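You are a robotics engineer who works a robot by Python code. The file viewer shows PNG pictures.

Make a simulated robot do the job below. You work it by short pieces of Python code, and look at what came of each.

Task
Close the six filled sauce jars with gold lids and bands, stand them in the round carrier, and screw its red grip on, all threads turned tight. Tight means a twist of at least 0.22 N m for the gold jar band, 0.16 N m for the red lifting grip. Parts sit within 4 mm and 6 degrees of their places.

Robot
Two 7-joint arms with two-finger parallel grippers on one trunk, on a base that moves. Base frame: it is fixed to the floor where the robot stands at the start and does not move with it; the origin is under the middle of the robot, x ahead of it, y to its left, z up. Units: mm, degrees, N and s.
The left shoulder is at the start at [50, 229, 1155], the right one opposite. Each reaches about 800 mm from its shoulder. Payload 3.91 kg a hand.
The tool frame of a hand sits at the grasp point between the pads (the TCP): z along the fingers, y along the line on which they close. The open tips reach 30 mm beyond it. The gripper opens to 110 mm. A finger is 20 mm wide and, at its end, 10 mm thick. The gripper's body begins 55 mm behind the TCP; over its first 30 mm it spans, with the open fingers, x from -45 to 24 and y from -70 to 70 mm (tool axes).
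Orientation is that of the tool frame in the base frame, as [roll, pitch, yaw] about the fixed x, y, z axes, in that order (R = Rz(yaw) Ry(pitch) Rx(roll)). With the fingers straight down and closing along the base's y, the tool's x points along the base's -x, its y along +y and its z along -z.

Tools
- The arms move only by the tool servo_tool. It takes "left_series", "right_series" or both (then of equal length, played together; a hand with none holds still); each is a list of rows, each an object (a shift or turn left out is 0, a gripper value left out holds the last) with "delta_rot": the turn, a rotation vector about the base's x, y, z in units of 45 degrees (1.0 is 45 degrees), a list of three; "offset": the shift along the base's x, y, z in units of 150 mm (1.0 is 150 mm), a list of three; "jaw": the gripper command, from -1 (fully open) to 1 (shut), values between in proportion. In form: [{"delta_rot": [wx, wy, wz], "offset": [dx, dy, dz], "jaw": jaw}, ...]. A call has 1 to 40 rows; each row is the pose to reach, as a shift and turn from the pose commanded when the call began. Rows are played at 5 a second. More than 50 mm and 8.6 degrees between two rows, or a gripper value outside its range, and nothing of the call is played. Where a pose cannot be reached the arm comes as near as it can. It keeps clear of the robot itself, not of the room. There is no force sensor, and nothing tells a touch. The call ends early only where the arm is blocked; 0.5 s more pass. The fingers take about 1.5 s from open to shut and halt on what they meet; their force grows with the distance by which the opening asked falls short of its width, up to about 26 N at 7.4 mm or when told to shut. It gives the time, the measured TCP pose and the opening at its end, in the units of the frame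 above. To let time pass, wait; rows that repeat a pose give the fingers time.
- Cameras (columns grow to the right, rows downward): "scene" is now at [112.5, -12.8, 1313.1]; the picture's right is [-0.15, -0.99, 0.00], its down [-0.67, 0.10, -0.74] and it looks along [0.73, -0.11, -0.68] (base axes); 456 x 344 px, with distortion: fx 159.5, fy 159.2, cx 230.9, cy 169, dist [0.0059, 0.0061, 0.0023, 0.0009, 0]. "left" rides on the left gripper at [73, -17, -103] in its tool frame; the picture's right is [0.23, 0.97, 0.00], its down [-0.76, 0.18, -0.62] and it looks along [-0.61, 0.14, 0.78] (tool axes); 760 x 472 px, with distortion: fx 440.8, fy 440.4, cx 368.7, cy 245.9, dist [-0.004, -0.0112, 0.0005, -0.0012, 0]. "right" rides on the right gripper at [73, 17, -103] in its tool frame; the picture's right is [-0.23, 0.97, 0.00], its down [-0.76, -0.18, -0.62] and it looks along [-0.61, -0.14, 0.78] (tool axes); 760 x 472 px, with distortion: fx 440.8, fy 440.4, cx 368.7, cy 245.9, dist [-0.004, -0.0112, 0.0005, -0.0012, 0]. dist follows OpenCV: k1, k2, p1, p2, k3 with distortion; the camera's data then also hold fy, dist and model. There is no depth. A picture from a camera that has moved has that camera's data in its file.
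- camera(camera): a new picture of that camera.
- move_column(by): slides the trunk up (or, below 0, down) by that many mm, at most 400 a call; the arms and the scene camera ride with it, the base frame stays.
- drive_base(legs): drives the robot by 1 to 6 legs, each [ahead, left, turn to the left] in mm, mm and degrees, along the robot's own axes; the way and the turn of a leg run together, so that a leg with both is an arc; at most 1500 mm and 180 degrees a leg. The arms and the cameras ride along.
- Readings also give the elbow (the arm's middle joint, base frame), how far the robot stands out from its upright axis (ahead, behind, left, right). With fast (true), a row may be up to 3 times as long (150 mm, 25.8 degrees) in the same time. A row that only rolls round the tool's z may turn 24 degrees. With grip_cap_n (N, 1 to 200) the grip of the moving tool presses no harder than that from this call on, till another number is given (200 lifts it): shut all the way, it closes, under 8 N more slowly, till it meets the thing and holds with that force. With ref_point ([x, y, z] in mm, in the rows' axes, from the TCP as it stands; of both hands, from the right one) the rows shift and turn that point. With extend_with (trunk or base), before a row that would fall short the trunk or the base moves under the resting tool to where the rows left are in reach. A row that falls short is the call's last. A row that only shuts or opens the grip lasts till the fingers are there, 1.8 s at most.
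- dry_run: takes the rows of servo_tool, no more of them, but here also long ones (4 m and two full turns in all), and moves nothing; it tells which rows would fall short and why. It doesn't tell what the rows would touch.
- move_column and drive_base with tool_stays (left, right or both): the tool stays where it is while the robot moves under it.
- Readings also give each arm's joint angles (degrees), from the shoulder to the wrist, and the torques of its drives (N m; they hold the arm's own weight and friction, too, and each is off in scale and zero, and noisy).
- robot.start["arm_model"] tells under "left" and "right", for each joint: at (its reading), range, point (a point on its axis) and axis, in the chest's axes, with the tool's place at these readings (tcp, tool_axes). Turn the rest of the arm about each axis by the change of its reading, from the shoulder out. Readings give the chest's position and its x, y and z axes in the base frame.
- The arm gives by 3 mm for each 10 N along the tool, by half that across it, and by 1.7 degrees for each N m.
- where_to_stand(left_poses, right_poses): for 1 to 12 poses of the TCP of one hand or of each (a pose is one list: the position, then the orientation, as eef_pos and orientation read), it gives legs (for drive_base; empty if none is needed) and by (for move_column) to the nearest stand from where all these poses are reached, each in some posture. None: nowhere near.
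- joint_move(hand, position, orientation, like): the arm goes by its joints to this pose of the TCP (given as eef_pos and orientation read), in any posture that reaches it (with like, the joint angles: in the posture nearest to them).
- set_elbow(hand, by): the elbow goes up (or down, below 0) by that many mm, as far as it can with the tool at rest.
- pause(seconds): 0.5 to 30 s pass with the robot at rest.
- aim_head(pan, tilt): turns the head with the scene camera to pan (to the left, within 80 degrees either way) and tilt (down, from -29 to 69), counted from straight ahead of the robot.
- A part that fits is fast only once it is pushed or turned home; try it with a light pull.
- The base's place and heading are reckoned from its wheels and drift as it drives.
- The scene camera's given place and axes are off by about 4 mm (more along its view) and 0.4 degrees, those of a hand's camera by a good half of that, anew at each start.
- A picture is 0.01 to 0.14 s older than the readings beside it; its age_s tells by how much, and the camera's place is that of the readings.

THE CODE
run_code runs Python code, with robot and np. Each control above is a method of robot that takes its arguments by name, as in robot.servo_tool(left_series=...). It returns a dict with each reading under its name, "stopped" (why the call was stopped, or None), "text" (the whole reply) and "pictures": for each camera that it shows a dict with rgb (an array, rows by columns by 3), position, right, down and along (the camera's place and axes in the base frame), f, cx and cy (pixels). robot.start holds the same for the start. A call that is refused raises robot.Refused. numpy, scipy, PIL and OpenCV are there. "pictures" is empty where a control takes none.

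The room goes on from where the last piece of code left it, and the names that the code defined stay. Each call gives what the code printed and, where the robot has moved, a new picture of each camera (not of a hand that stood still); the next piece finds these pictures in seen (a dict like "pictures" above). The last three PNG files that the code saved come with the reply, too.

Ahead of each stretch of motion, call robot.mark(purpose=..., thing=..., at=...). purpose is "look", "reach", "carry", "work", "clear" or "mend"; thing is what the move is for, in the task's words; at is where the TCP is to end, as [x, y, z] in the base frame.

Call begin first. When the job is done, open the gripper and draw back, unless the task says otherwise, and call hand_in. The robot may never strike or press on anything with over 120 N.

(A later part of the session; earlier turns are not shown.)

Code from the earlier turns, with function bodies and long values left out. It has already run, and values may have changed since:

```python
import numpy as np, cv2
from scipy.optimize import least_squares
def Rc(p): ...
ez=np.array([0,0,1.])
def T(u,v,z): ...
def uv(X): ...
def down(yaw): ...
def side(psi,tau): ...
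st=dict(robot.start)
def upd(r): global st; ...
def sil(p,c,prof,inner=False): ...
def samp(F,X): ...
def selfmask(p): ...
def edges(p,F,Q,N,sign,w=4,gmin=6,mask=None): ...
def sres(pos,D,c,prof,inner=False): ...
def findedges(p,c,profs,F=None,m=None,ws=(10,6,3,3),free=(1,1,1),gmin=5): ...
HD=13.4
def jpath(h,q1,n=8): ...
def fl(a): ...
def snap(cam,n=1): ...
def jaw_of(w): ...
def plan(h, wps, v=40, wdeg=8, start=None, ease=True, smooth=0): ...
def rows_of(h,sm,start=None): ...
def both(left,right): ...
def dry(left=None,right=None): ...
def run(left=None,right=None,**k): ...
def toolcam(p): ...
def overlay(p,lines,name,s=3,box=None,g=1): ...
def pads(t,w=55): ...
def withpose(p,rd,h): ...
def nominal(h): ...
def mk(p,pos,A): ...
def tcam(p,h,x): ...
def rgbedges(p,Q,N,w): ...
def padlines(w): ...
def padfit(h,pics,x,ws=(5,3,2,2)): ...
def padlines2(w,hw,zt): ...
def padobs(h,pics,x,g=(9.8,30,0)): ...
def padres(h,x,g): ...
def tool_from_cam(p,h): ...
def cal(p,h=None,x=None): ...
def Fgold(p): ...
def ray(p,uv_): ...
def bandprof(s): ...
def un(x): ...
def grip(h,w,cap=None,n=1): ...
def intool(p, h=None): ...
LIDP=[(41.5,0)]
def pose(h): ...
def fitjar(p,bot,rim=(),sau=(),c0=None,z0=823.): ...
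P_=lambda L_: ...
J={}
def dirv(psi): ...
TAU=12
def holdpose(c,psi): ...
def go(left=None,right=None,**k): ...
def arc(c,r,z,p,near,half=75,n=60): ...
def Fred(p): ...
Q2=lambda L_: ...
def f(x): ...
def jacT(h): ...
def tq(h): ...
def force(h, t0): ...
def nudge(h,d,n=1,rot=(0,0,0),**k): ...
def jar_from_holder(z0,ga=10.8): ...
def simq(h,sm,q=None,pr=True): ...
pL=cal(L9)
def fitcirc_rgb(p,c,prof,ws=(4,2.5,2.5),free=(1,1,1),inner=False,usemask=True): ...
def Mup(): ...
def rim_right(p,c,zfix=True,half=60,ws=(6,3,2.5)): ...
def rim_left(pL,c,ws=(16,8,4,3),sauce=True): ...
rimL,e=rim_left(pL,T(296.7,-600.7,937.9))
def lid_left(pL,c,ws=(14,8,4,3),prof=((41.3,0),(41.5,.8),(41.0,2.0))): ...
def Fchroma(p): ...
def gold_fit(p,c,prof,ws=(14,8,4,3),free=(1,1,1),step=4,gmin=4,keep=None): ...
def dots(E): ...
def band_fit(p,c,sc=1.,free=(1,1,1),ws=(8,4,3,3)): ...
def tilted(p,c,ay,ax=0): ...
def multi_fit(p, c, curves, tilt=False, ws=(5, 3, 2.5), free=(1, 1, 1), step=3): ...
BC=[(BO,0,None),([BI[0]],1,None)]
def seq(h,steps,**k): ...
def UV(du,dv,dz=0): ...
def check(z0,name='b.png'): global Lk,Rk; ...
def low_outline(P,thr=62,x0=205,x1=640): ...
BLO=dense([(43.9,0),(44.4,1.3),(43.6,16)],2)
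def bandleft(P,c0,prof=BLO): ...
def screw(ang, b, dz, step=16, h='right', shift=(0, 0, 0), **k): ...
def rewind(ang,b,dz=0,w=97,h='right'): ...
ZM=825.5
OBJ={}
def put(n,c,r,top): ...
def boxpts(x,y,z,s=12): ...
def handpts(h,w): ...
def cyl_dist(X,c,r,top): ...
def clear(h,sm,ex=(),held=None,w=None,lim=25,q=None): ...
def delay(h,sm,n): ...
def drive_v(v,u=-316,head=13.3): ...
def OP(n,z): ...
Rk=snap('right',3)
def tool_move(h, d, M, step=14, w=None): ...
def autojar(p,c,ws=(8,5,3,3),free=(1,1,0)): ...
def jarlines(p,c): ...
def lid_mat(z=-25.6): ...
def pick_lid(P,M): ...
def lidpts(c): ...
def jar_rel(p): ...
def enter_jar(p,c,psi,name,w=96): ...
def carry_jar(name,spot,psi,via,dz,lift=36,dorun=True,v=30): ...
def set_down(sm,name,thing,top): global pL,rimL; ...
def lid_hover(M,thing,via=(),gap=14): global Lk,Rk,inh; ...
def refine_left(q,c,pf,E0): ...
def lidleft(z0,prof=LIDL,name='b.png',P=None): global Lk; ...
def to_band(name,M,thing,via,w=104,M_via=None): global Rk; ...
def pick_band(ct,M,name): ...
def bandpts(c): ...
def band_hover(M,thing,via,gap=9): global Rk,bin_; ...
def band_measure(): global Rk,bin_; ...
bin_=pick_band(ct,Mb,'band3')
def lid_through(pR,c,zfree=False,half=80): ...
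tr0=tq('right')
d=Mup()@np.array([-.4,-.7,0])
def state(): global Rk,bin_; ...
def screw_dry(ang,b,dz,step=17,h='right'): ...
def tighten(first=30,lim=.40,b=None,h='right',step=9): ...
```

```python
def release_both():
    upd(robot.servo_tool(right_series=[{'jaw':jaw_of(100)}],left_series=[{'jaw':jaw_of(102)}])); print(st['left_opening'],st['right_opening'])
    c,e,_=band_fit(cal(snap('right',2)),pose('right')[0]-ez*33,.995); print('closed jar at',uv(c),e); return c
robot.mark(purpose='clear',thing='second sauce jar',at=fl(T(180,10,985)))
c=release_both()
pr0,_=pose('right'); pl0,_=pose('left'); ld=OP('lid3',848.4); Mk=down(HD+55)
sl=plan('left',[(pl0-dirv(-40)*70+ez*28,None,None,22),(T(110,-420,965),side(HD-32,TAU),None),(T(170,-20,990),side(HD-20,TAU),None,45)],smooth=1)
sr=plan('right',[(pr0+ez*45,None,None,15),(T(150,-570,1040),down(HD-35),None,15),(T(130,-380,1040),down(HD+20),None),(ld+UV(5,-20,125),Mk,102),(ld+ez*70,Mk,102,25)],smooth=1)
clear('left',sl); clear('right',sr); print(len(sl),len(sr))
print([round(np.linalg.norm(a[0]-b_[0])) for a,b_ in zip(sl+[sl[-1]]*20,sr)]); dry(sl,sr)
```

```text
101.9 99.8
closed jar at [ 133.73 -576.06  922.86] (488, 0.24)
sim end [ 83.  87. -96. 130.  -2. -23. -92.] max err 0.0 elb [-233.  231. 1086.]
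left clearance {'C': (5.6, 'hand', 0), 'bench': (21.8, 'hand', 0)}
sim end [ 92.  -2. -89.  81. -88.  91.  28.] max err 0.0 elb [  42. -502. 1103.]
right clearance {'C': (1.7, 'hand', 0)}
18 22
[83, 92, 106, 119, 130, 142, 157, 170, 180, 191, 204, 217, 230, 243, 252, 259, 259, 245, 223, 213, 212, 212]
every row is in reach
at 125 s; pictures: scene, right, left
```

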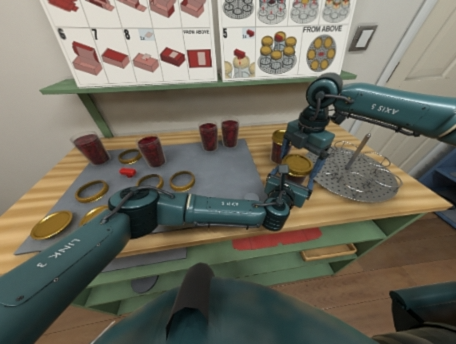

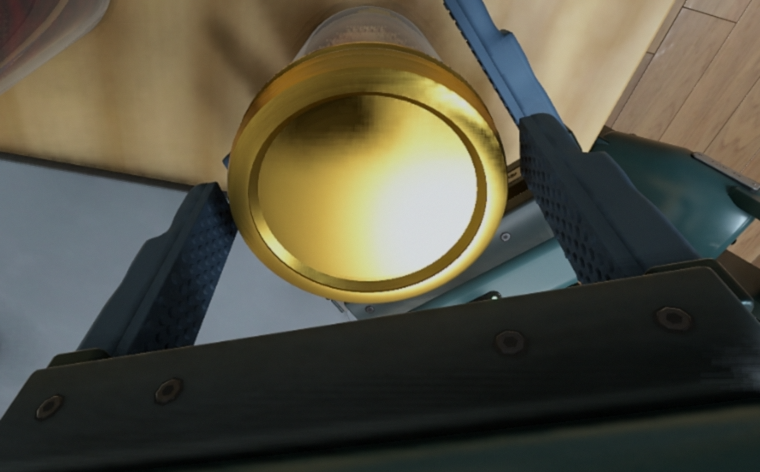

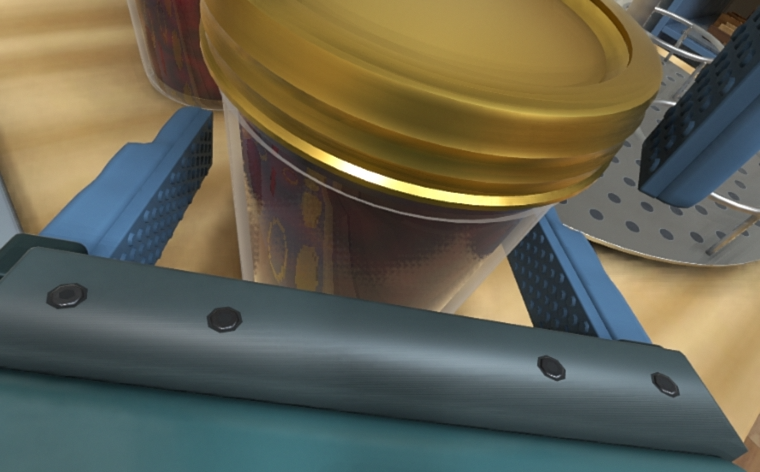

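```python
put('C',(c+rimL)/2,45,942)
sl=plan('left',[(pl0-dirv(-40)*70+ez*28,None,None,22),(T(110,-420,965),side(HD-32,TAU),None),(T(175,-20,990),side(HD-8,TAU),None,45)],smooth=1)
robot.mark(purpose='reach',thing='third gold lid',at=fl(ld+ez*25))
go(sl,sr)
Rk=snap('right',3); c,Ds,res=findedges(cal(Rk),ld,[(LIDP,0)]); print(uv(c),uv(c)-uv(ld),np.median(np.abs(res)))
assert np.linalg.norm(c-ld)<7
inh=pick_lid(Rk,Mk); OBJ.pop('lid3')
p=cal(snap('left',3)); ln=[]
for k in 'ABDE':
    c,e=autojar(p,OP(k,ZM),ws=(14,8,5,3,3)); print(k,uv(c),e,uv(autojar(p,c,free=(1,1,1))[0])); ln+=jarlines(p,c); J[k]=c
overlay(p,ln,'a.png',2);
```

```text
left at [173.  -18.9 990.8] err [-2.2  0.6  0.8] [-0.3  0.3 -0. ] open 101.9 q [78.6, 82.5, -91.9, 133.6, -1.4, -43.1, -90.3] tq [5.92, 2.39, 7.04, 2.52, -0.63, -0.13, -0.03] elb [-210.  228. 1080.]
right at [  98.3 -204.1  920.4] err [0.8 2.1 2. ] [ 0.1  0.1 -0.3] open 102.0 q [92.3, -2.9, -89.5, 79.8, -87.7, 90.7, 28.2] tq [14.27, 0.38, 5.63, -0.35, -0.1, -0.09, 0.04] elb [  42. -497. 1105.]
[  95.65 -206.55  847.68] [-1.35 -0.55 -0.72] 0.05672237482678355
lid in tool [ -3.32  -0.11 -71.94]
right at [  93.3 -207.9  873.6] err [-2.8 -1.9 -0.2] [0.1 0.2 0.1] open 102.0 q [88.1, -2.0, -93.2, 81.7, -91.4, 86.5, 28.8] tq [14.32, 0.47, 5.63, 0.3, -0.05, -0.05, -0.04] elb [  43. -506. 1080.]
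lid in tool [  2.56  -2.1  -25.29] 388 0.04
right opening 82.2 tq [14.63, 0.09, 5.66, -0.02, -0.01, 0.0, -0.03]
lid in tool [  2.57   0.02 -25.11] 384 0.05
A [402.84 142.46 825.5 ] [(0, None), (0, None), (64, -0.12)] [405.82 143.65 822.63]
B [344.33 -95.69 825.5 ] [(60, -0.42), (59, -0.23), (80, -0.86)] [348.24 -97.2  823.23]
D [ 417.3  -317.69  825.5 ] [(59, -0.72), (49, -0.22), (53, -0.39)] [ 423.88 -323.93  822.54]
E [ 429.35 -410.45  825.5 ] [(50, -0.13), (32, -1.51), (16, 0.66)] [ 445.66 -430.38  818.83]
at 134 s; pictures: scene, right, left, a.png
```

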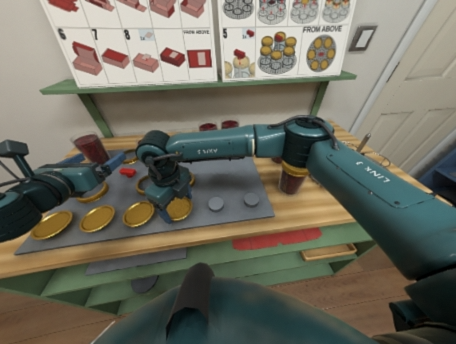

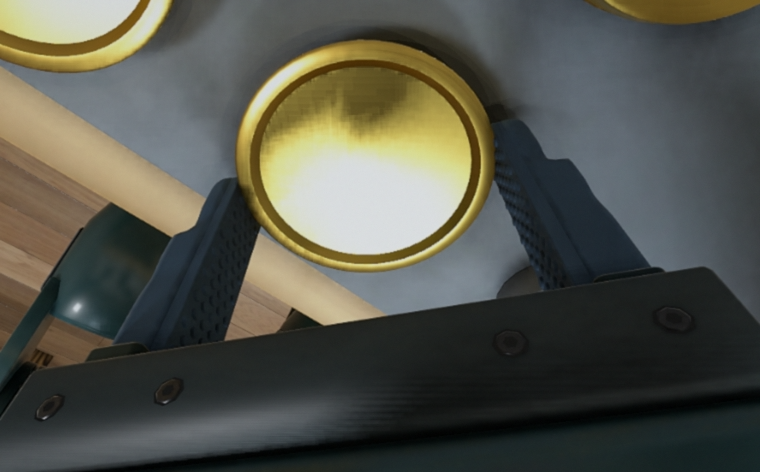

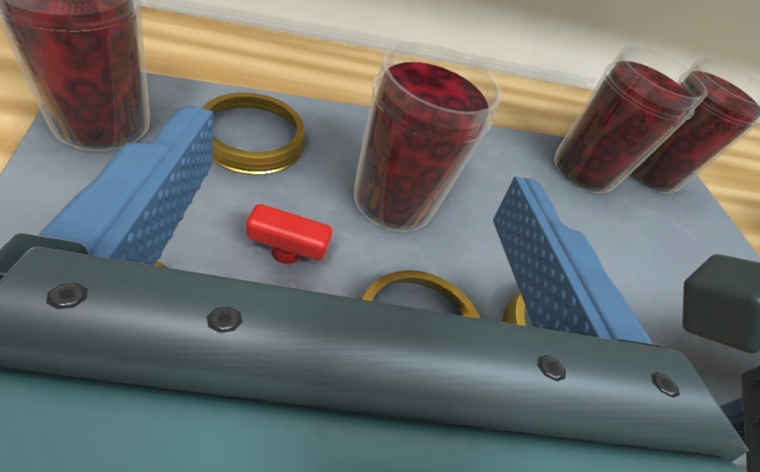

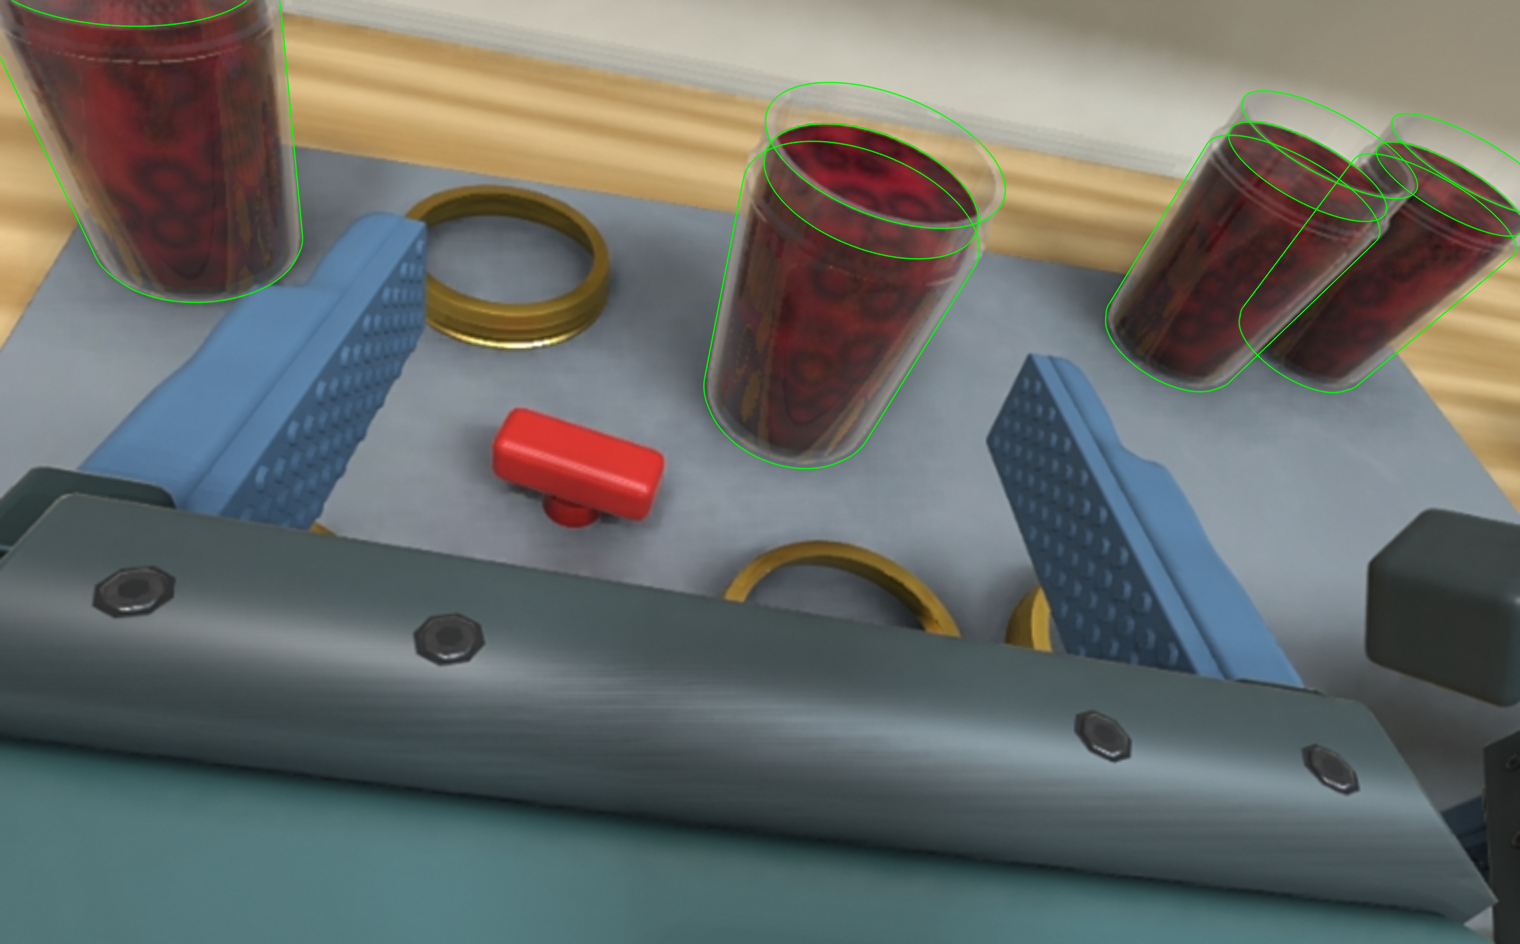

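```python
put('A',T(403.5,143,0),44,948); put('B',T(346.5,-96,0),44,948); put('D',T(421,-320.5,0),44,948)
psi=-40; pG,MG=holdpose(OP('D',ZM-1),psi); pr0,_=pose('right')
sr=plan('right',[(pr0+ez*35,None,None,12),(T(110,-290,1010),down(HD+85),None),(T(215,-560,1045),down(HD+140),None)],smooth=1)
sl=delay('left',plan('left',[(T(230,-170,975),side(HD-28,TAU),None),(pG-80*dirv(psi)+ez*42,MG,96,30)],smooth=1),8)
clear('right',sr,ex=('peg3',),held=lidpts(inh)); clear('left',sl); print(len(sr),len(sl))
s2=plan('left',[(pG,MG,96,15)],start=sl[-1][:2]); clear('left',s2,ex=('D',),q=simq('left',sl)[-1][0]); dry(sl+s2,sr)
```

```text
sim end [ 100.   40.  -79.   77.  -86.  108. -102.] max err 0.0 elb [ -21. -720. 1140.]
right clearance {'bench': (23.0, 'hand', 0)}
sim end [ 78.  31. -93.  79.  -3.  -9. -95.] max err 0.0 elb [   2.   65. 1032.]
left clearance {'B': (12.4, 'hand', 17)}
16 19
sim end [ 78.  31. -93.  79.  -3.  -9. -94.] max err 0.0 elb [   2.   65. 1032.]
sim end [ 72.  11. -87.  47.  -7.   3. -97.] max err 0.0 elb [ 25. -36. 998.]
left clearance {'B': (13.8, 'hand', 0), 'E': (6.3, 'hand', 7)}
every row is in reach
at 134 s; pictures: scene
```

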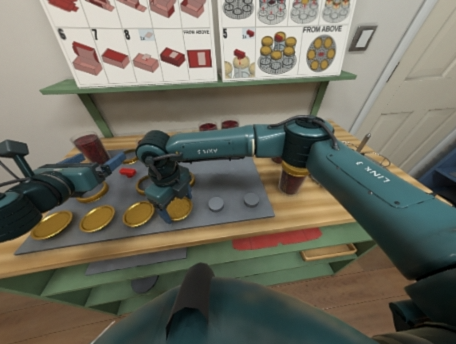

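```python
sl=delay('left',plan('left',[(T(235,-185,975),side(HD-28,TAU),None),(pG-76*dirv(psi)+ez*42+UV(-4,-4),MG,96,30)],smooth=1),8); clear('left',sl)
robot.mark(purpose='reach',thing='third sauce jar',at=fl(pG))
go(sl,sr)
p=cal(snap('left',3)); c,e=autojar(p,OP('D',ZM)); c,e=autojar(p,c,free=(1,1,1)); print(uv(c),e); cE,e=autojar(p,OP('E',c[2])); print('E',uv(cE),e); overlay(p,jarlines(p,c)+jarlines(p,cE),'a.png',2);
```

```text
sim end [ 78.  30. -93.  79.  -2.  -9. -95.] max err 0.0 elb [   3.   61. 1032.]
left clearance {'B': (18.4, 'hand', 17)}
left at [ 355.2 -269.3  931.6] err [4.  0.9 0.1] [ 0.1 -0.1  0.2] open 96.0 q [78.0, 29.5, -93.7, 77.6, -5.3, -9.0, -91.1] tq [14.63, 1.81, 8.23, 2.97, -0.1, -0.2, -0.06] elb [   4.   59. 1037.]
right at [ 218.3 -558.5 1044.1] err [ 2.9  2.2 -0.9] [ 0.  -0.2  0.2] open 82.2 q [101.1, 39.9, -81.8, 76.3, -85.2, 106.7, -102.4] tq [15.43, -0.81, 5.2, -0.46, 0.04, 0.01, 0.01] elb [ -22. -715. 1146.]
[ 421.01 -321.07  823.99] [(60, 0.17), (58, 0.45), (130, -0.14)]
E [ 433.82 -416.7   823.99] [(35, 0.12), (43, 0.21), (54, -0.61)]
at 138 s; pictures: scene, right, left, a.png
```

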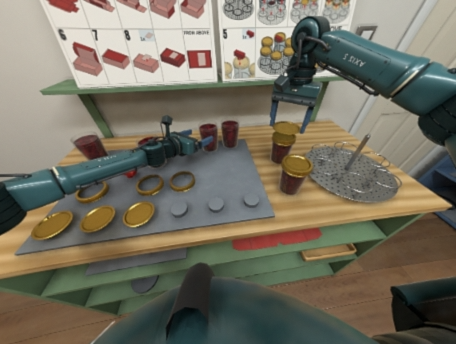

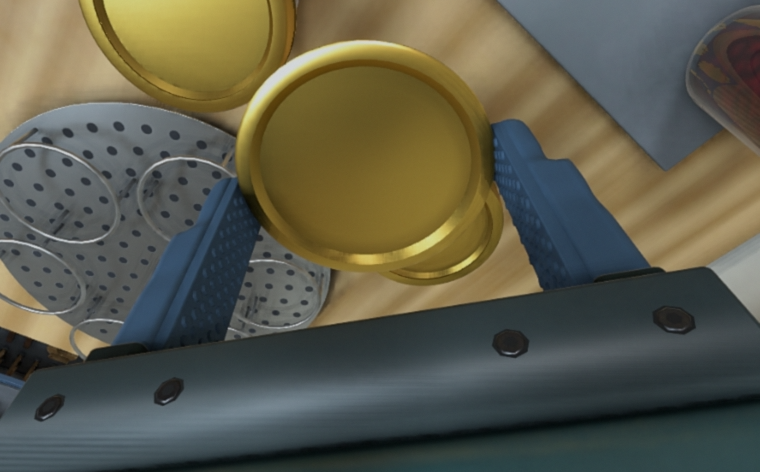

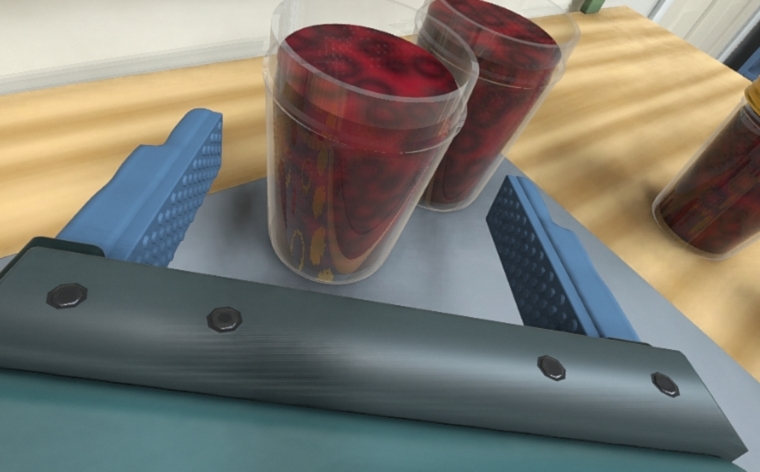

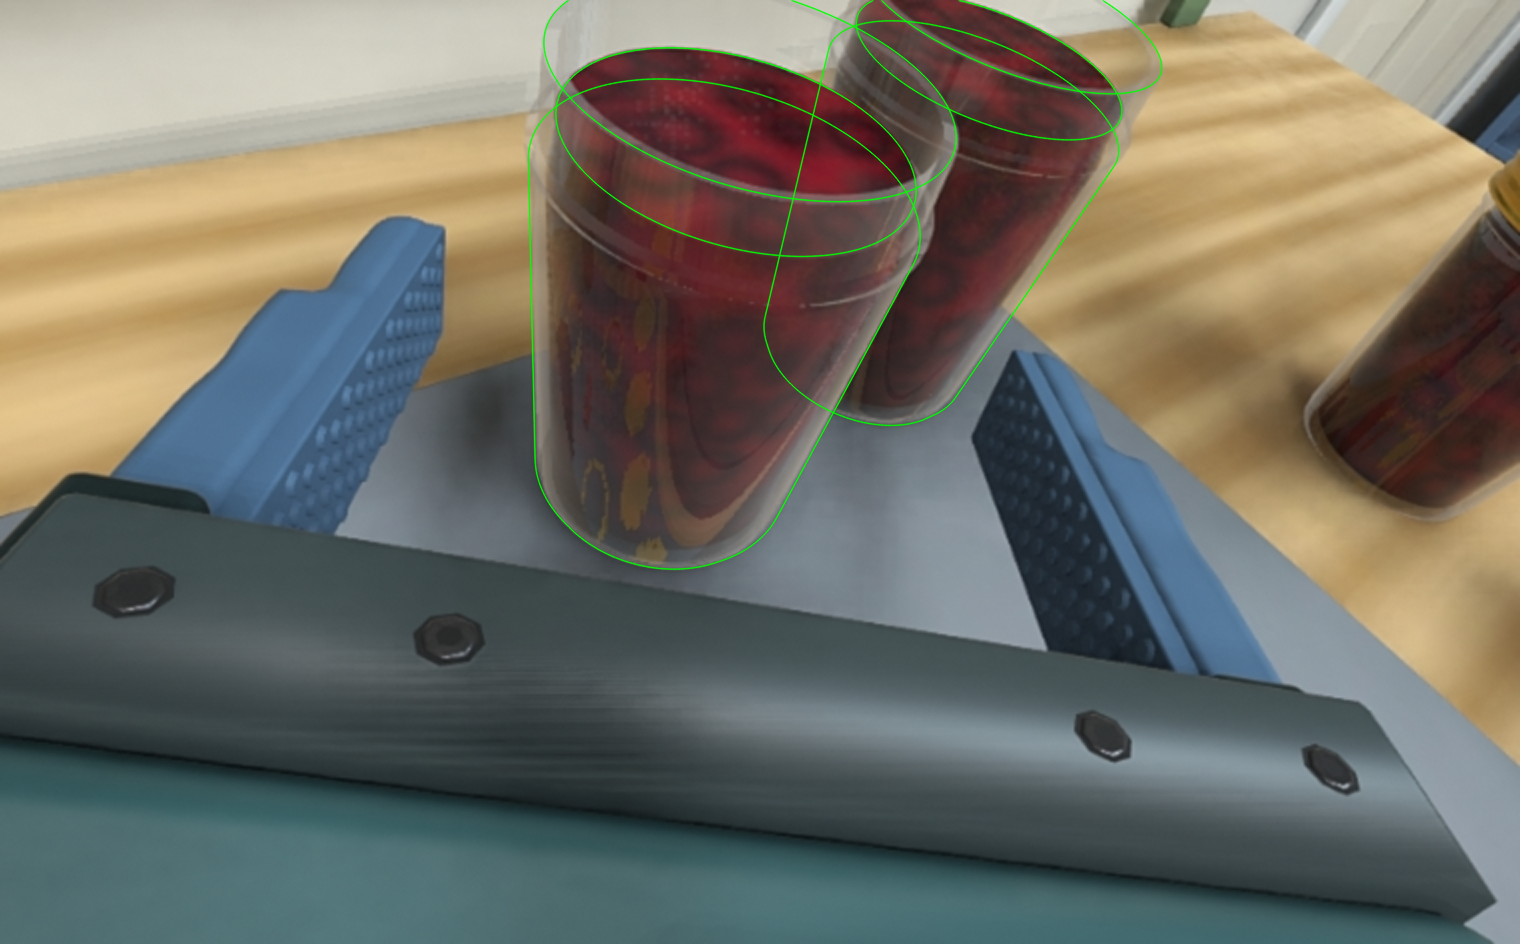

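```python
put('E',cE,44,948)
rl=enter_jar(p,c-2*dirv(psi)+ez*2,psi,'D',w=94)
if abs(rl[1])<3 and 4<rl[0]<16:
    grip('left',0,200)
    sm,pe,Me,rl=carry_jar('D',T(175,-440,0),-30,[(350,-300,-36),(240,-390,-32)],0,lift=34); dry(left=sm)
```

```text
sim end [ 72.  12. -86.  48. -10.   3. -94.] max err 0.0 elb [ 25. -33. 997.]
left clearance {'B': (17.9, 'hand', 0), 'E': (8.5, 'hand', 6)}
left at [ 408.5 -314.9  890.3] err [-2.3 -1.7 -0.1] [ 0.  -0.1  0.2] open 94.2 q [71.2, 12.2, -86.1, 49.5, -11.5, 1.8, -92.9] tq [16.18, -0.02, 6.37, 3.43, 0.1, 0.01, -0.06] elb [ 20. -32. 996.]
rim rel. TCP (along, left, up) [10.54  2.11 57.89] (52, 32, 0.08)
left opening 78.4 tq [15.33, -1.46, 6.19, 4.56, 0.06, 0.39, -0.12]
held rim [10.5  -0.45 58.11] (52, 33, 0.09)
sim end [ 67.  10. -98. 102. -14. -65. -89.] max err 0.0 elb [ 16. -44. 970.]
left clearance {'E': (9.5, 'held', 0), 'peg5': (13.0, 'hand', 16), 'peg4': (22.6, 'hand', 16)}
17
every row is in reach
at 141 s; pictures: scene, left
```

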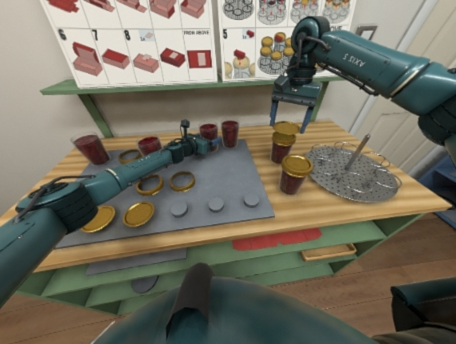

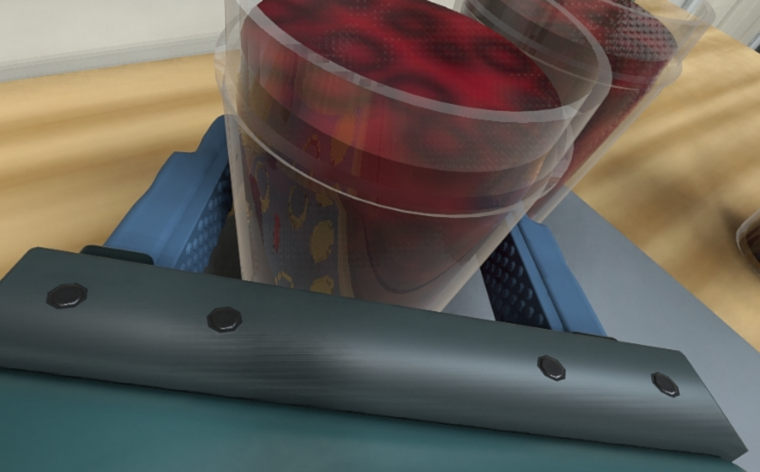

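```python
Lk=set_down(sm,'D','third sauce jar',0)
def lid_hover(M,thing,via=(),gap=10):
    global Rk,inh
    inh,e=fitcirc_rgb(intool(snap('right',2)),inh,LIDP,ws=(2.5,2)); print('lid in hand',inh,e)
    tg=rimL+UV(-.3,.8,-.8)+ez*(1.5+gap)-M@(inh*[1,-1,-1])
    robot.mark(purpose='carry',thing=thing,at=fl(tg-ez*gap))
    sm=plan('right',list(via)+[(tg+ez*28,M,None,30),(tg,M,None,11)],smooth=1); clear('right',sm,held=lidpts(inh)); go(right=sm)
    p0,M0=pose('right'); kin=p0+M0@(inh*[1,-1,-1])-ez*1.5-rimL-UV(-.3,.8,-.8); print('kin lid - rim',uv(kin)-uv(np.zeros(3)))
    return lidleft(kin[2]),kin
d,kin=lid_hover(down(HD+150),'third gold lid')
```

```text
left at [ 166.8 -435.6  889.4] err [ 1.1 -0.7 -1.6] [ 0.1 -0.1 -0.1] open 78.4 q [67.2, 9.7, -98.3, 102.2, -14.6, -64.6, -88.6] tq [14.12, -2.26, 10.19, 4.82, -2.04, -0.13, 0.04] elb [ 16. -47. 970.]
left at [ 167.1 -434.5  890.2] eul [-179.8  -78.2  -16.9] open 78.4 q7 -88.4 tq [12.13, -0.57, 8.29, 4.99, -1.38, -0.39, -0.04]
F [ 3.35 -3.96  3.02]
left at [ 167.4 -434.7  890.1] eul [-179.7  -78.3  -17. ] open 78.4 q7 -88.4 tq [9.37, -1.56, 6.17, 4.06, -0.46, -0.03, 0.04]
F [ 1.97 -0.68  9.21]
rim [ 176.86 -439.72  948.72] [10.35 -0.4  58.1 ] (50, 19, 0.1)
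lid in hand [  2.57   0.06 -24.81] (296, 0.07)
sim end [ 95.  32. -83.  89. -86. 100. -92.] max err 0.0 elb [   6. -681. 1122.]
right clearance {'D': (1.5, 'hand', 8)}
right at [ 179.7 -441.   984.6] err [ 1.1 -0.6  0.4] [ 0.2  0.1 -0.2] open 82.2 q [96.6, 31.9, -84.4, 88.8, -84.3, 99.1, -92.0] tq [15.25, 0.71, 5.68, -0.2, 0.01, 0.0, 0.01] elb [   4. -683. 1124.]
kin lid - rim [ 0.89 -0.76 10.4 ]
part - rim (uv) [ 1.65 -0.08 10.54] first [ 2.04 -0.56 10.3 ] 73 0.07
at 147 s; pictures: scene, right, left, b.png
```

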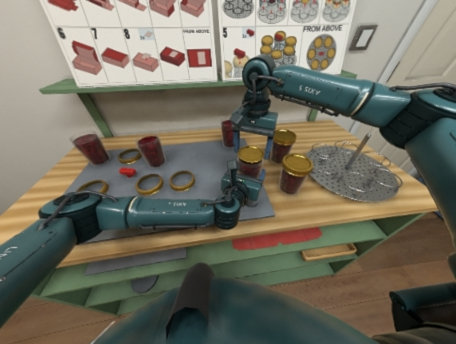

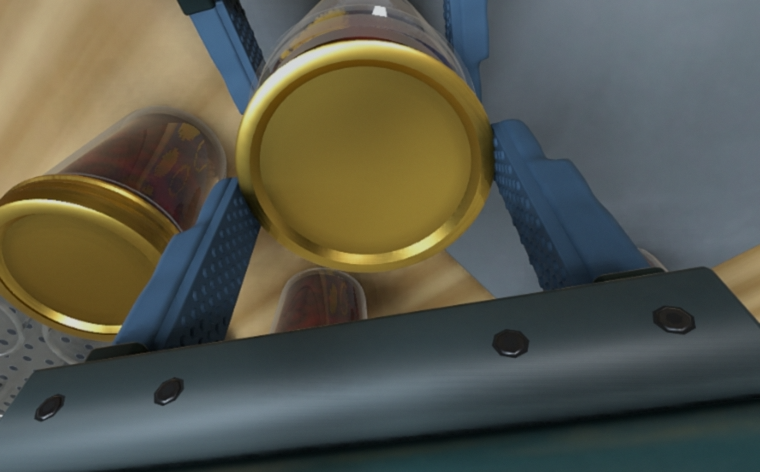

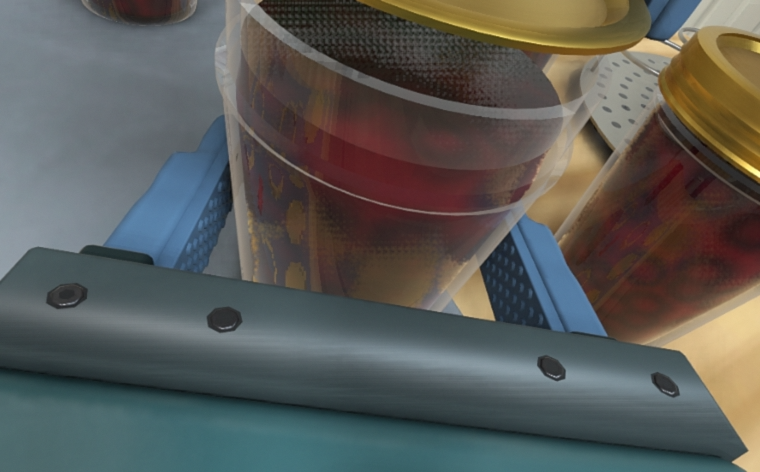

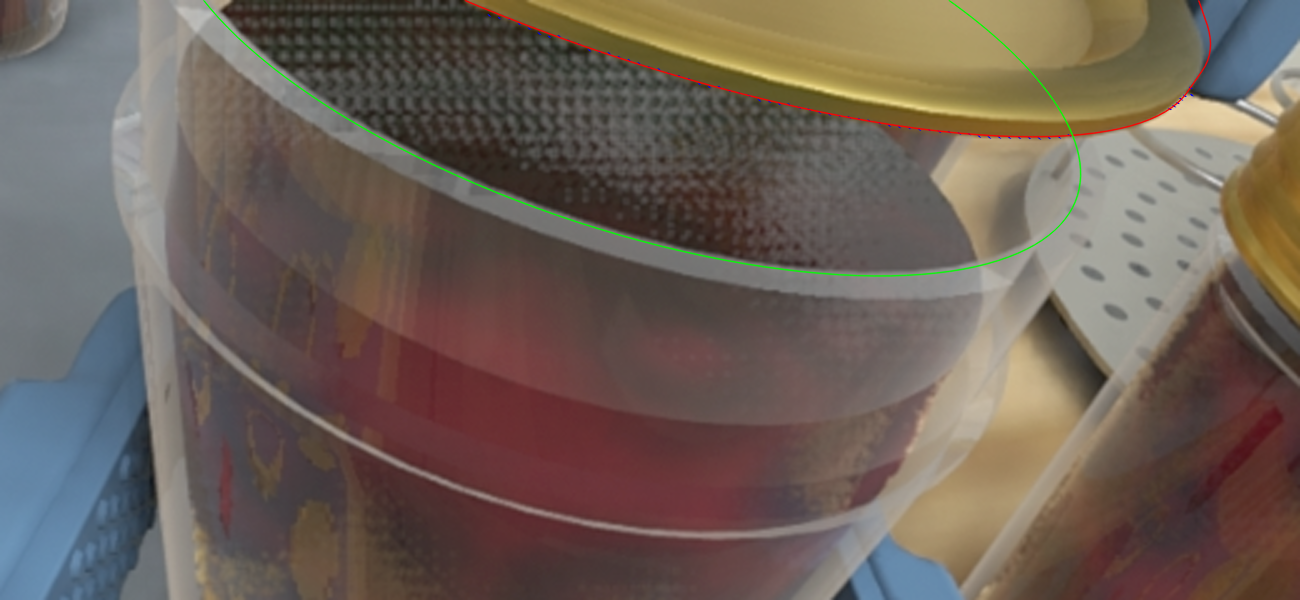

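```python
q=mk(Lk,pL['position'],Rc(pL)); c,e=rim_left(q,rimL,ws=(5,3)); print('rim now',uv(c)-uv(rimL),e)
def seat_lid(d,kin):
    global tr0
    dd=-(.65*d+.35*kin)*[1,1,0]; h=d[2]-3.3
    seq('right',[dd*.7-ez*h*.35,dd-ez*h*.8,dd-ez*h]); tr0=tq('right'); d=lidleft(3.3)
    if np.hypot(*d[:2])>2.5: raise RuntimeError('check lid')
    dd=-d*[1,1,0]*.6; seq('right',[dd-ez*(d[2]*.5),dd-ez*(d[2]+1.3)]); print('F',force('right',tr0)); return lidleft(0)
d=seat_lid(d,kin)
```

```text
rim now [ 0.42 -0.3  -0.02] (52, 19, 0.06)
right at [ 177.8 -441.2  977.2] eul [179.8  -0.2 163.2] open 82.2 tq [14.98, 0.47, 5.5, -0.74, -0.08, -0.1, -0.05]
part - rim (uv) [0.12 0.66 3.71] first [ 0.91 -0.02  3.14] 101 0.05
right at [ 177.2 -442.4  974.2] eul [179.8  -0.2 163.2] open 82.2 tq [13.3, 1.15, 4.57, -0.37, -0.27, 0.22, 0.01]
F [0.36 1.66 2.89]
part - rim (uv) [ 0.58 -1.67 -0.38] first [ 1.1 -1.9 -0.7] 125 0.06
at 149 s; pictures: scene, right, b.png
```

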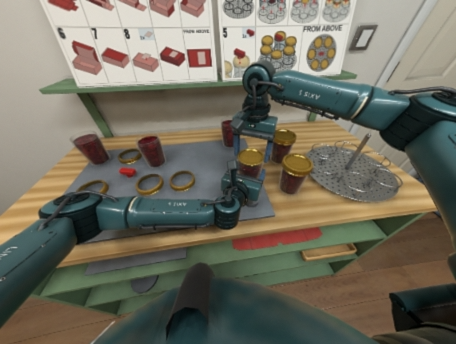

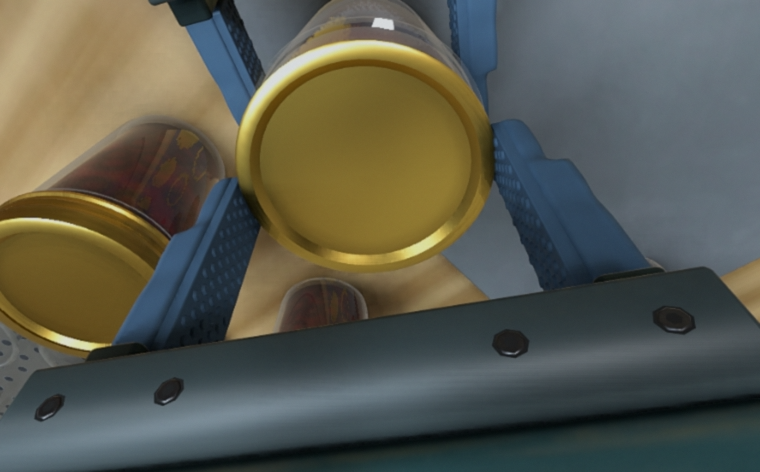

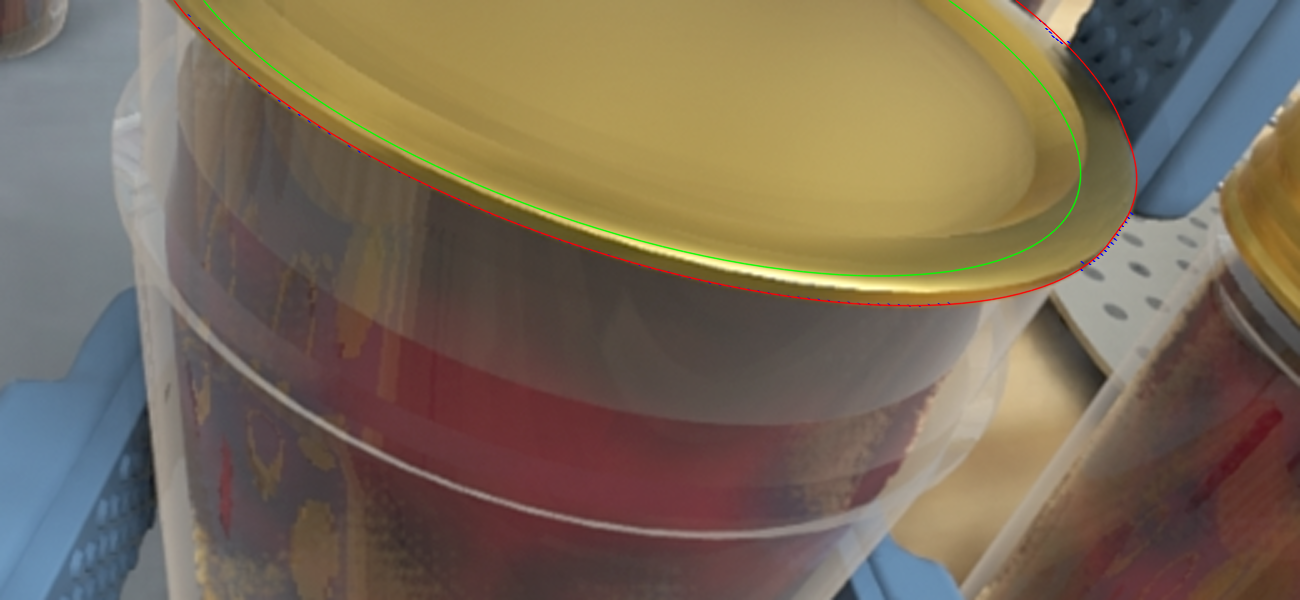

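```python
rimL=c.copy()
seq('right',[UV(0,1.0,.4)]); d=lidleft(0)
Mb=down(HD+215)
dlid,ct=to_band('band2',Mb,'third gold band',[(T(225,-390,1030),down(HD+175),104),(T(218,-235,990),down(HD+205),104)])
```

```text
right at [ 177.3 -441.3  973.8] eul [179.8  -0.2 163.2] open 81.9 tq [13.8, -0.44, 4.86, -0.56, 0.05, -0.1, 0.02]
part - rim (uv) [ 0.05 -0.81 -0.48] first [ 0.15 -0.38 -0.33] 128 0.16
right opening 95.9 tq [14.99, 0.86, 5.78, -0.3, 0.0, -0.01, -0.02]
part - rim (uv) [-0.03 -0.56 -0.34] first [ 0.17 -0.3  -0.31] 153 0.12
sim end [  91.  -15.  -88.   40.  -90.   92. -161.] max err 0.0 elb [  27. -438. 1098.]
right clearance {'D': (2.5, 'hand', 0)}
right at [ 215.6 -206.9  916.7] err [-2.1 -1.4 -0.8] [0.5 0.  0.2] open 104.0 q [90.9, -13.3, -87.9, 42.2, -90.6, 91.6, -159.5] tq [17.28, 0.99, 3.79, 0.35, 0.0, 0.03, 0.02] elb [  33. -445. 1096.]
band [ 217.41 -207.01  828.17] (579, 0.21)
in tool [ -1.41   1.68 -89.57] (580, 0.19)
at 153 s; pictures: scene, right, b.png
```

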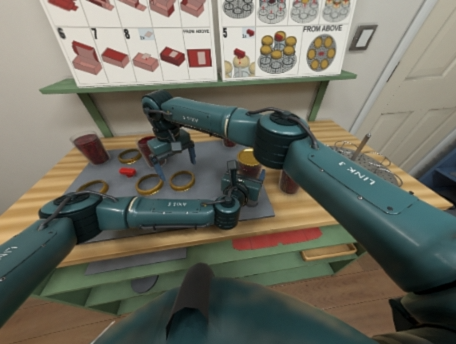

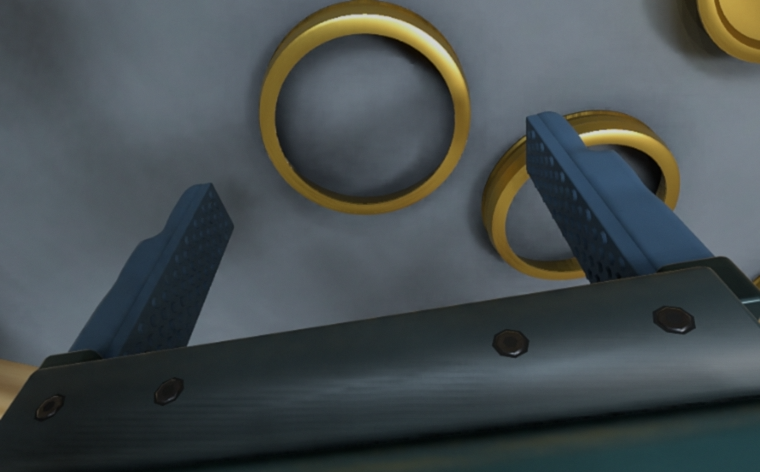

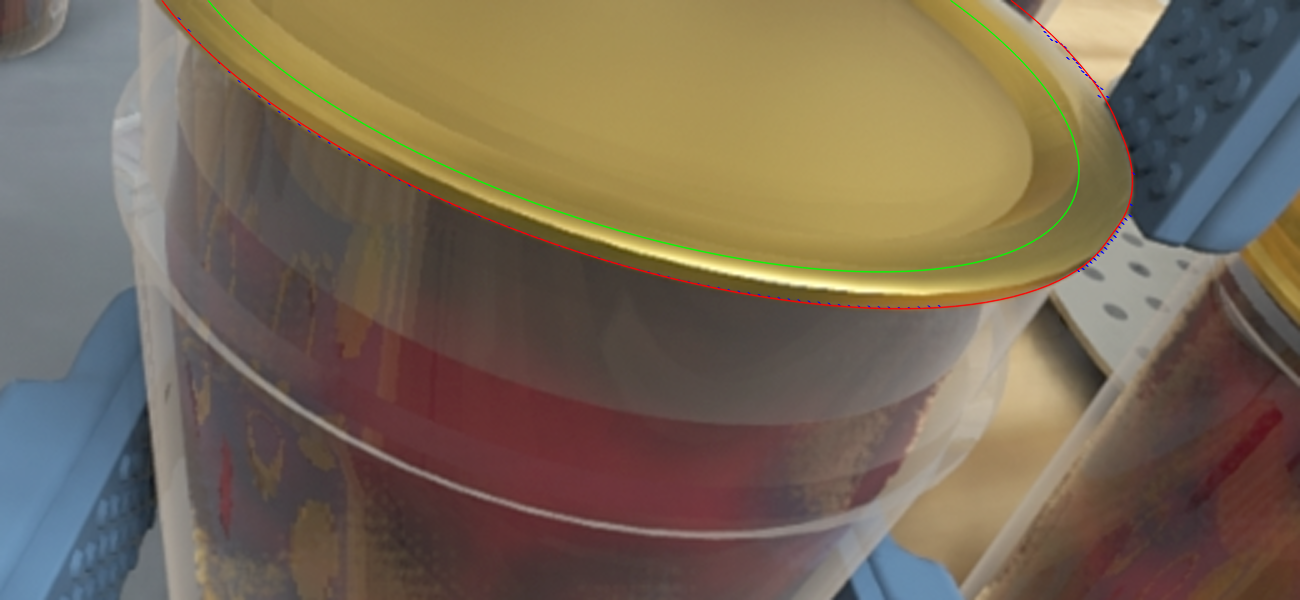

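```python
def band_measure():
    global Rk,bin_
    Rk=snap('right',3); pR=intool(Rk)
    fits=[multi_fit(pR,[bin_[0],.2,bin_[2]-dz],BC,True,ws=(5,3,2.5)) for dz in (0,3,6)]; x,e,_=min(fits,key=lambda f:f[1][1]-.0003*f[1][0]); bin_=x[:3]; print('band in hand',x,e)
    p0,M0=pose('right'); kin=(M0.T@(rimL+UV(-.3,.8,-.8)+ez*1.5-p0))*[1,-1,-1]; best=None; G=Fchroma(pR)
    for dx in (-3,0,3):
        for dy in (-2,0,2):
            c=kin+[dx,dy,0]
            for w in (4,2.5,2):
                Q,N=arc(c,41.5,0,pR,False,60); E=edges(pR,G,Q,N,-1,w,5); D=ray(pR,E)
                if len(E)<10: break
                r=least_squares(lambda y:sres(pR['position'],D,[y[0],y[1],c[2]],LIDP),c[:2],loss='cauchy',f_scale=.2); c[:2]=r.x
            else:
                sc=(np.abs(r.fun)<.3).sum()-.3*np.linalg.norm(c-kin)
                if best is None or sc>best[0]: best=(sc,c.copy())
    c,e=lid_through(pR,best[1],True); print('lid through band',c,e,'fixed z',best[1],'kin',kin)
    q=tilted(pR,x[:3],x[3]); overlay(pR,[(sil(q,x[:3],pr_,i),(255,0,0)) for pr_,i,_ in BC]+[(sil(pR,c,LIDP),(0,255,0))],'a.png',2.5,(190,0,560,310),.8)
    dR=Mup()@(bin_-c); print('band - lid (uv)',uv(dR)-uv(np.zeros(3))); return dR
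tl0=tq('left'); bin_=pick_band(ct,Mb,'band2'); print('left',tl0,tq('left'))
dR=band_hover(down(HD+224),'third gold band',[(T(222,-260,985),None,None),(T(215,-400,1025),None,None)],gap=6)
```

```text
right at [ 218.3 -205.6  860.4] err [0.1 1.4 1. ] [-0.1 -0.   0.1] open 104.0 q [85.6, -14.7, -90.9, 39.3, -92.8, 87.0, -160.9] tq [16.11, 0.25, 3.38, 0.44, -0.09, -0.04, 0.03] elb [  27. -436. 1066.]
at grip height [  0.6   -0.31 -32.84] (771, 0.2)
right opening 86.8 tq [16.75, 0.09, 3.56, 0.2, 0.01, 0.06, 0.0]
held [  0.6    0.37 -32.74] (706, 0.18)
left [ 9.64 -0.35  5.91  4.59 -0.18 -0.08 -0.05] [ 9.46 -0.32  6.08  4.23 -0.26  0.04 -0.07]
sim end [  96.   31.  -82.   89.  -85.  101. -165.] max err 0.0 elb [   7. -679. 1121.]
right clearance {'band1': (22.4, 'hand', 1), 'bench': (7.0, 'hand', 0), 'D': (3.8, 'held', 15)}
right at [ 176.4 -437.4  988.7] err [-1.   0.9 -0.5] [-0.5 -0.2 -0.2] open 86.8 q [95.8, 31.2, -82.4, 89.2, -85.4, 101.1, -164.9] tq [15.29, 0.76, 5.56, -0.4, -0.07, -0.01, 0.0] elb [   7. -677. 1120.]
band in hand [  0.64   0.23 -32.9    0.13] (489, 0.11)
lid through band [  1.03  -0.68 -40.59] (90, 0.03) fixed z [  2.06  -0.86 -39.36] kin [  0.64   1.42 -39.36]
band - lid (uv) [ 0.9  -0.32  7.69]
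at 160 s; pictures: scene, right, a.png
```

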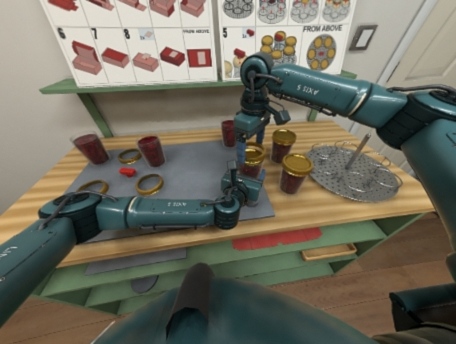

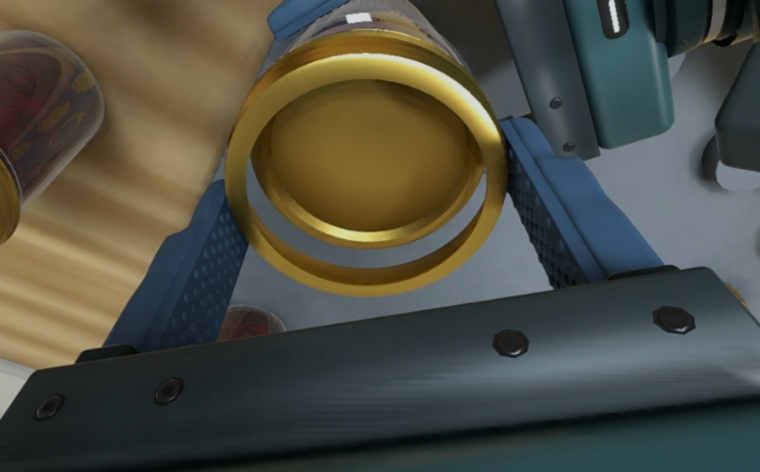

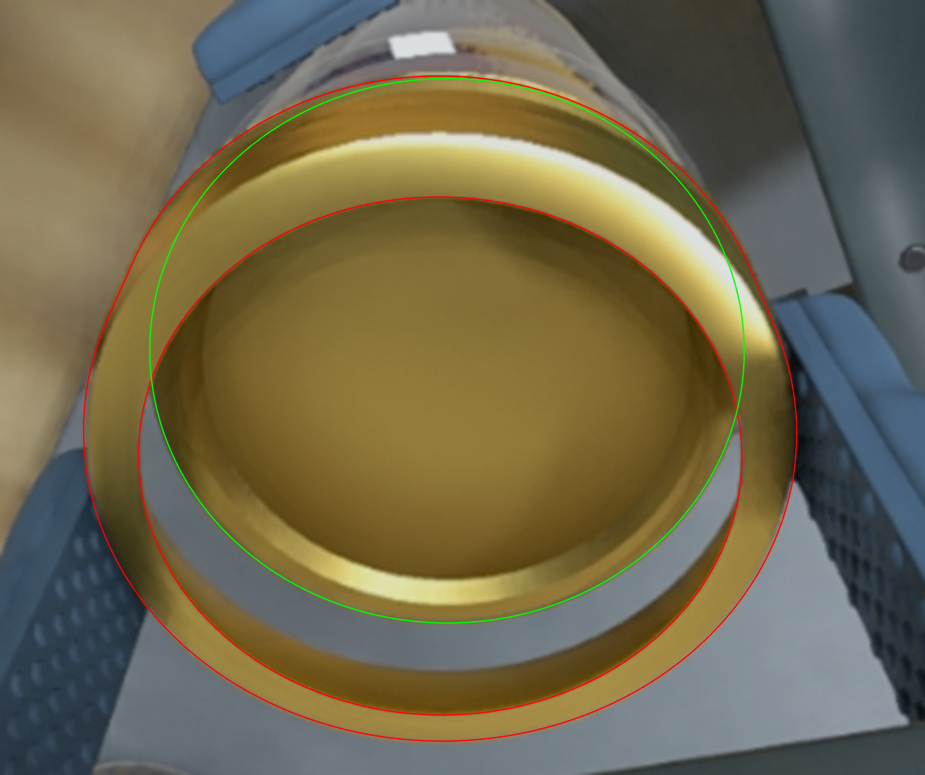

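```python
def seat_band(dR):
    global tr0
    tr0=tq('right'); d=-dR*[1,1,0]; H=dR[2]+11.5; n=int(np.ceil(H/4.2))
    seq('right',[d*min(1,(i+1)/1.3)-ez*H*(i+1)/n for i in range(n)],grip_cap_n=14); F=force('right',tr0); print('F',F)
    zb=state()
    if not(-10.5<zb<-8) or F[2]>12: raise RuntimeError('band not on the thread')
    return F
def stroke1(F,thing):
    robot.mark(purpose='work',thing=thing,at=fl(pose('right')[0]-ez*6))
    a=min(322,166-st['right_joint angles'][6]); screw_dry(a,bin_,5.)
    screw(a,(bin_[0]-.2,0),a*5.6/360,step=18,shift=(F[0]*.15,F[1]*.15,0)); F=force('right',tr0); print('F',F); zb=state()
    if zb>-13: raise RuntimeError('band did not go down')
    return F,a
def stroke2(F,a):
    grip('right',97); screw(-90,(bin_[0],0),-.8,step=23,shift=(F[0]*.1,F[1]*.1,0)); grip('right',0,12); state()
    ok=tighten(first=352-a); state(); return ok
F=seat_band(dR); F,a=stroke1(F,'third gold band')
```

```text
right at [ 175.3 -437.   971.3] eul [ 180.     0.1 -122.7] open 87.5 tq [13.42, 1.9, 4.64, -1.19, -0.94, -0.17, 0.03]
F [-4.19  1.48  4.1 ]
band in hand [  1.42   0.14 -33.28   0.07] (492, 0.12) | bottom - rim: left cam [-8.7] 0.07 kin -9.9
right at [ 173.9 -436.4  965.9] eul [-179.9    0.2  -84.3] open 87.2 q7 156.7 tq [15.6, 1.09, 4.84, -2.32, -1.16, 0.05, 0.06] | other tq [9.57, -0.29, 6.14, 4.76, -0.31, 0.06, 0.08]
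F [-4.86  2.85  1.2 ]
band in hand [  1.28   0.15 -33.09   0.17] (487, 0.08) | bottom - rim: left cam [-14.1] 0.05 kin -15.1
at 165 s; pictures: scene, right, b.png
```

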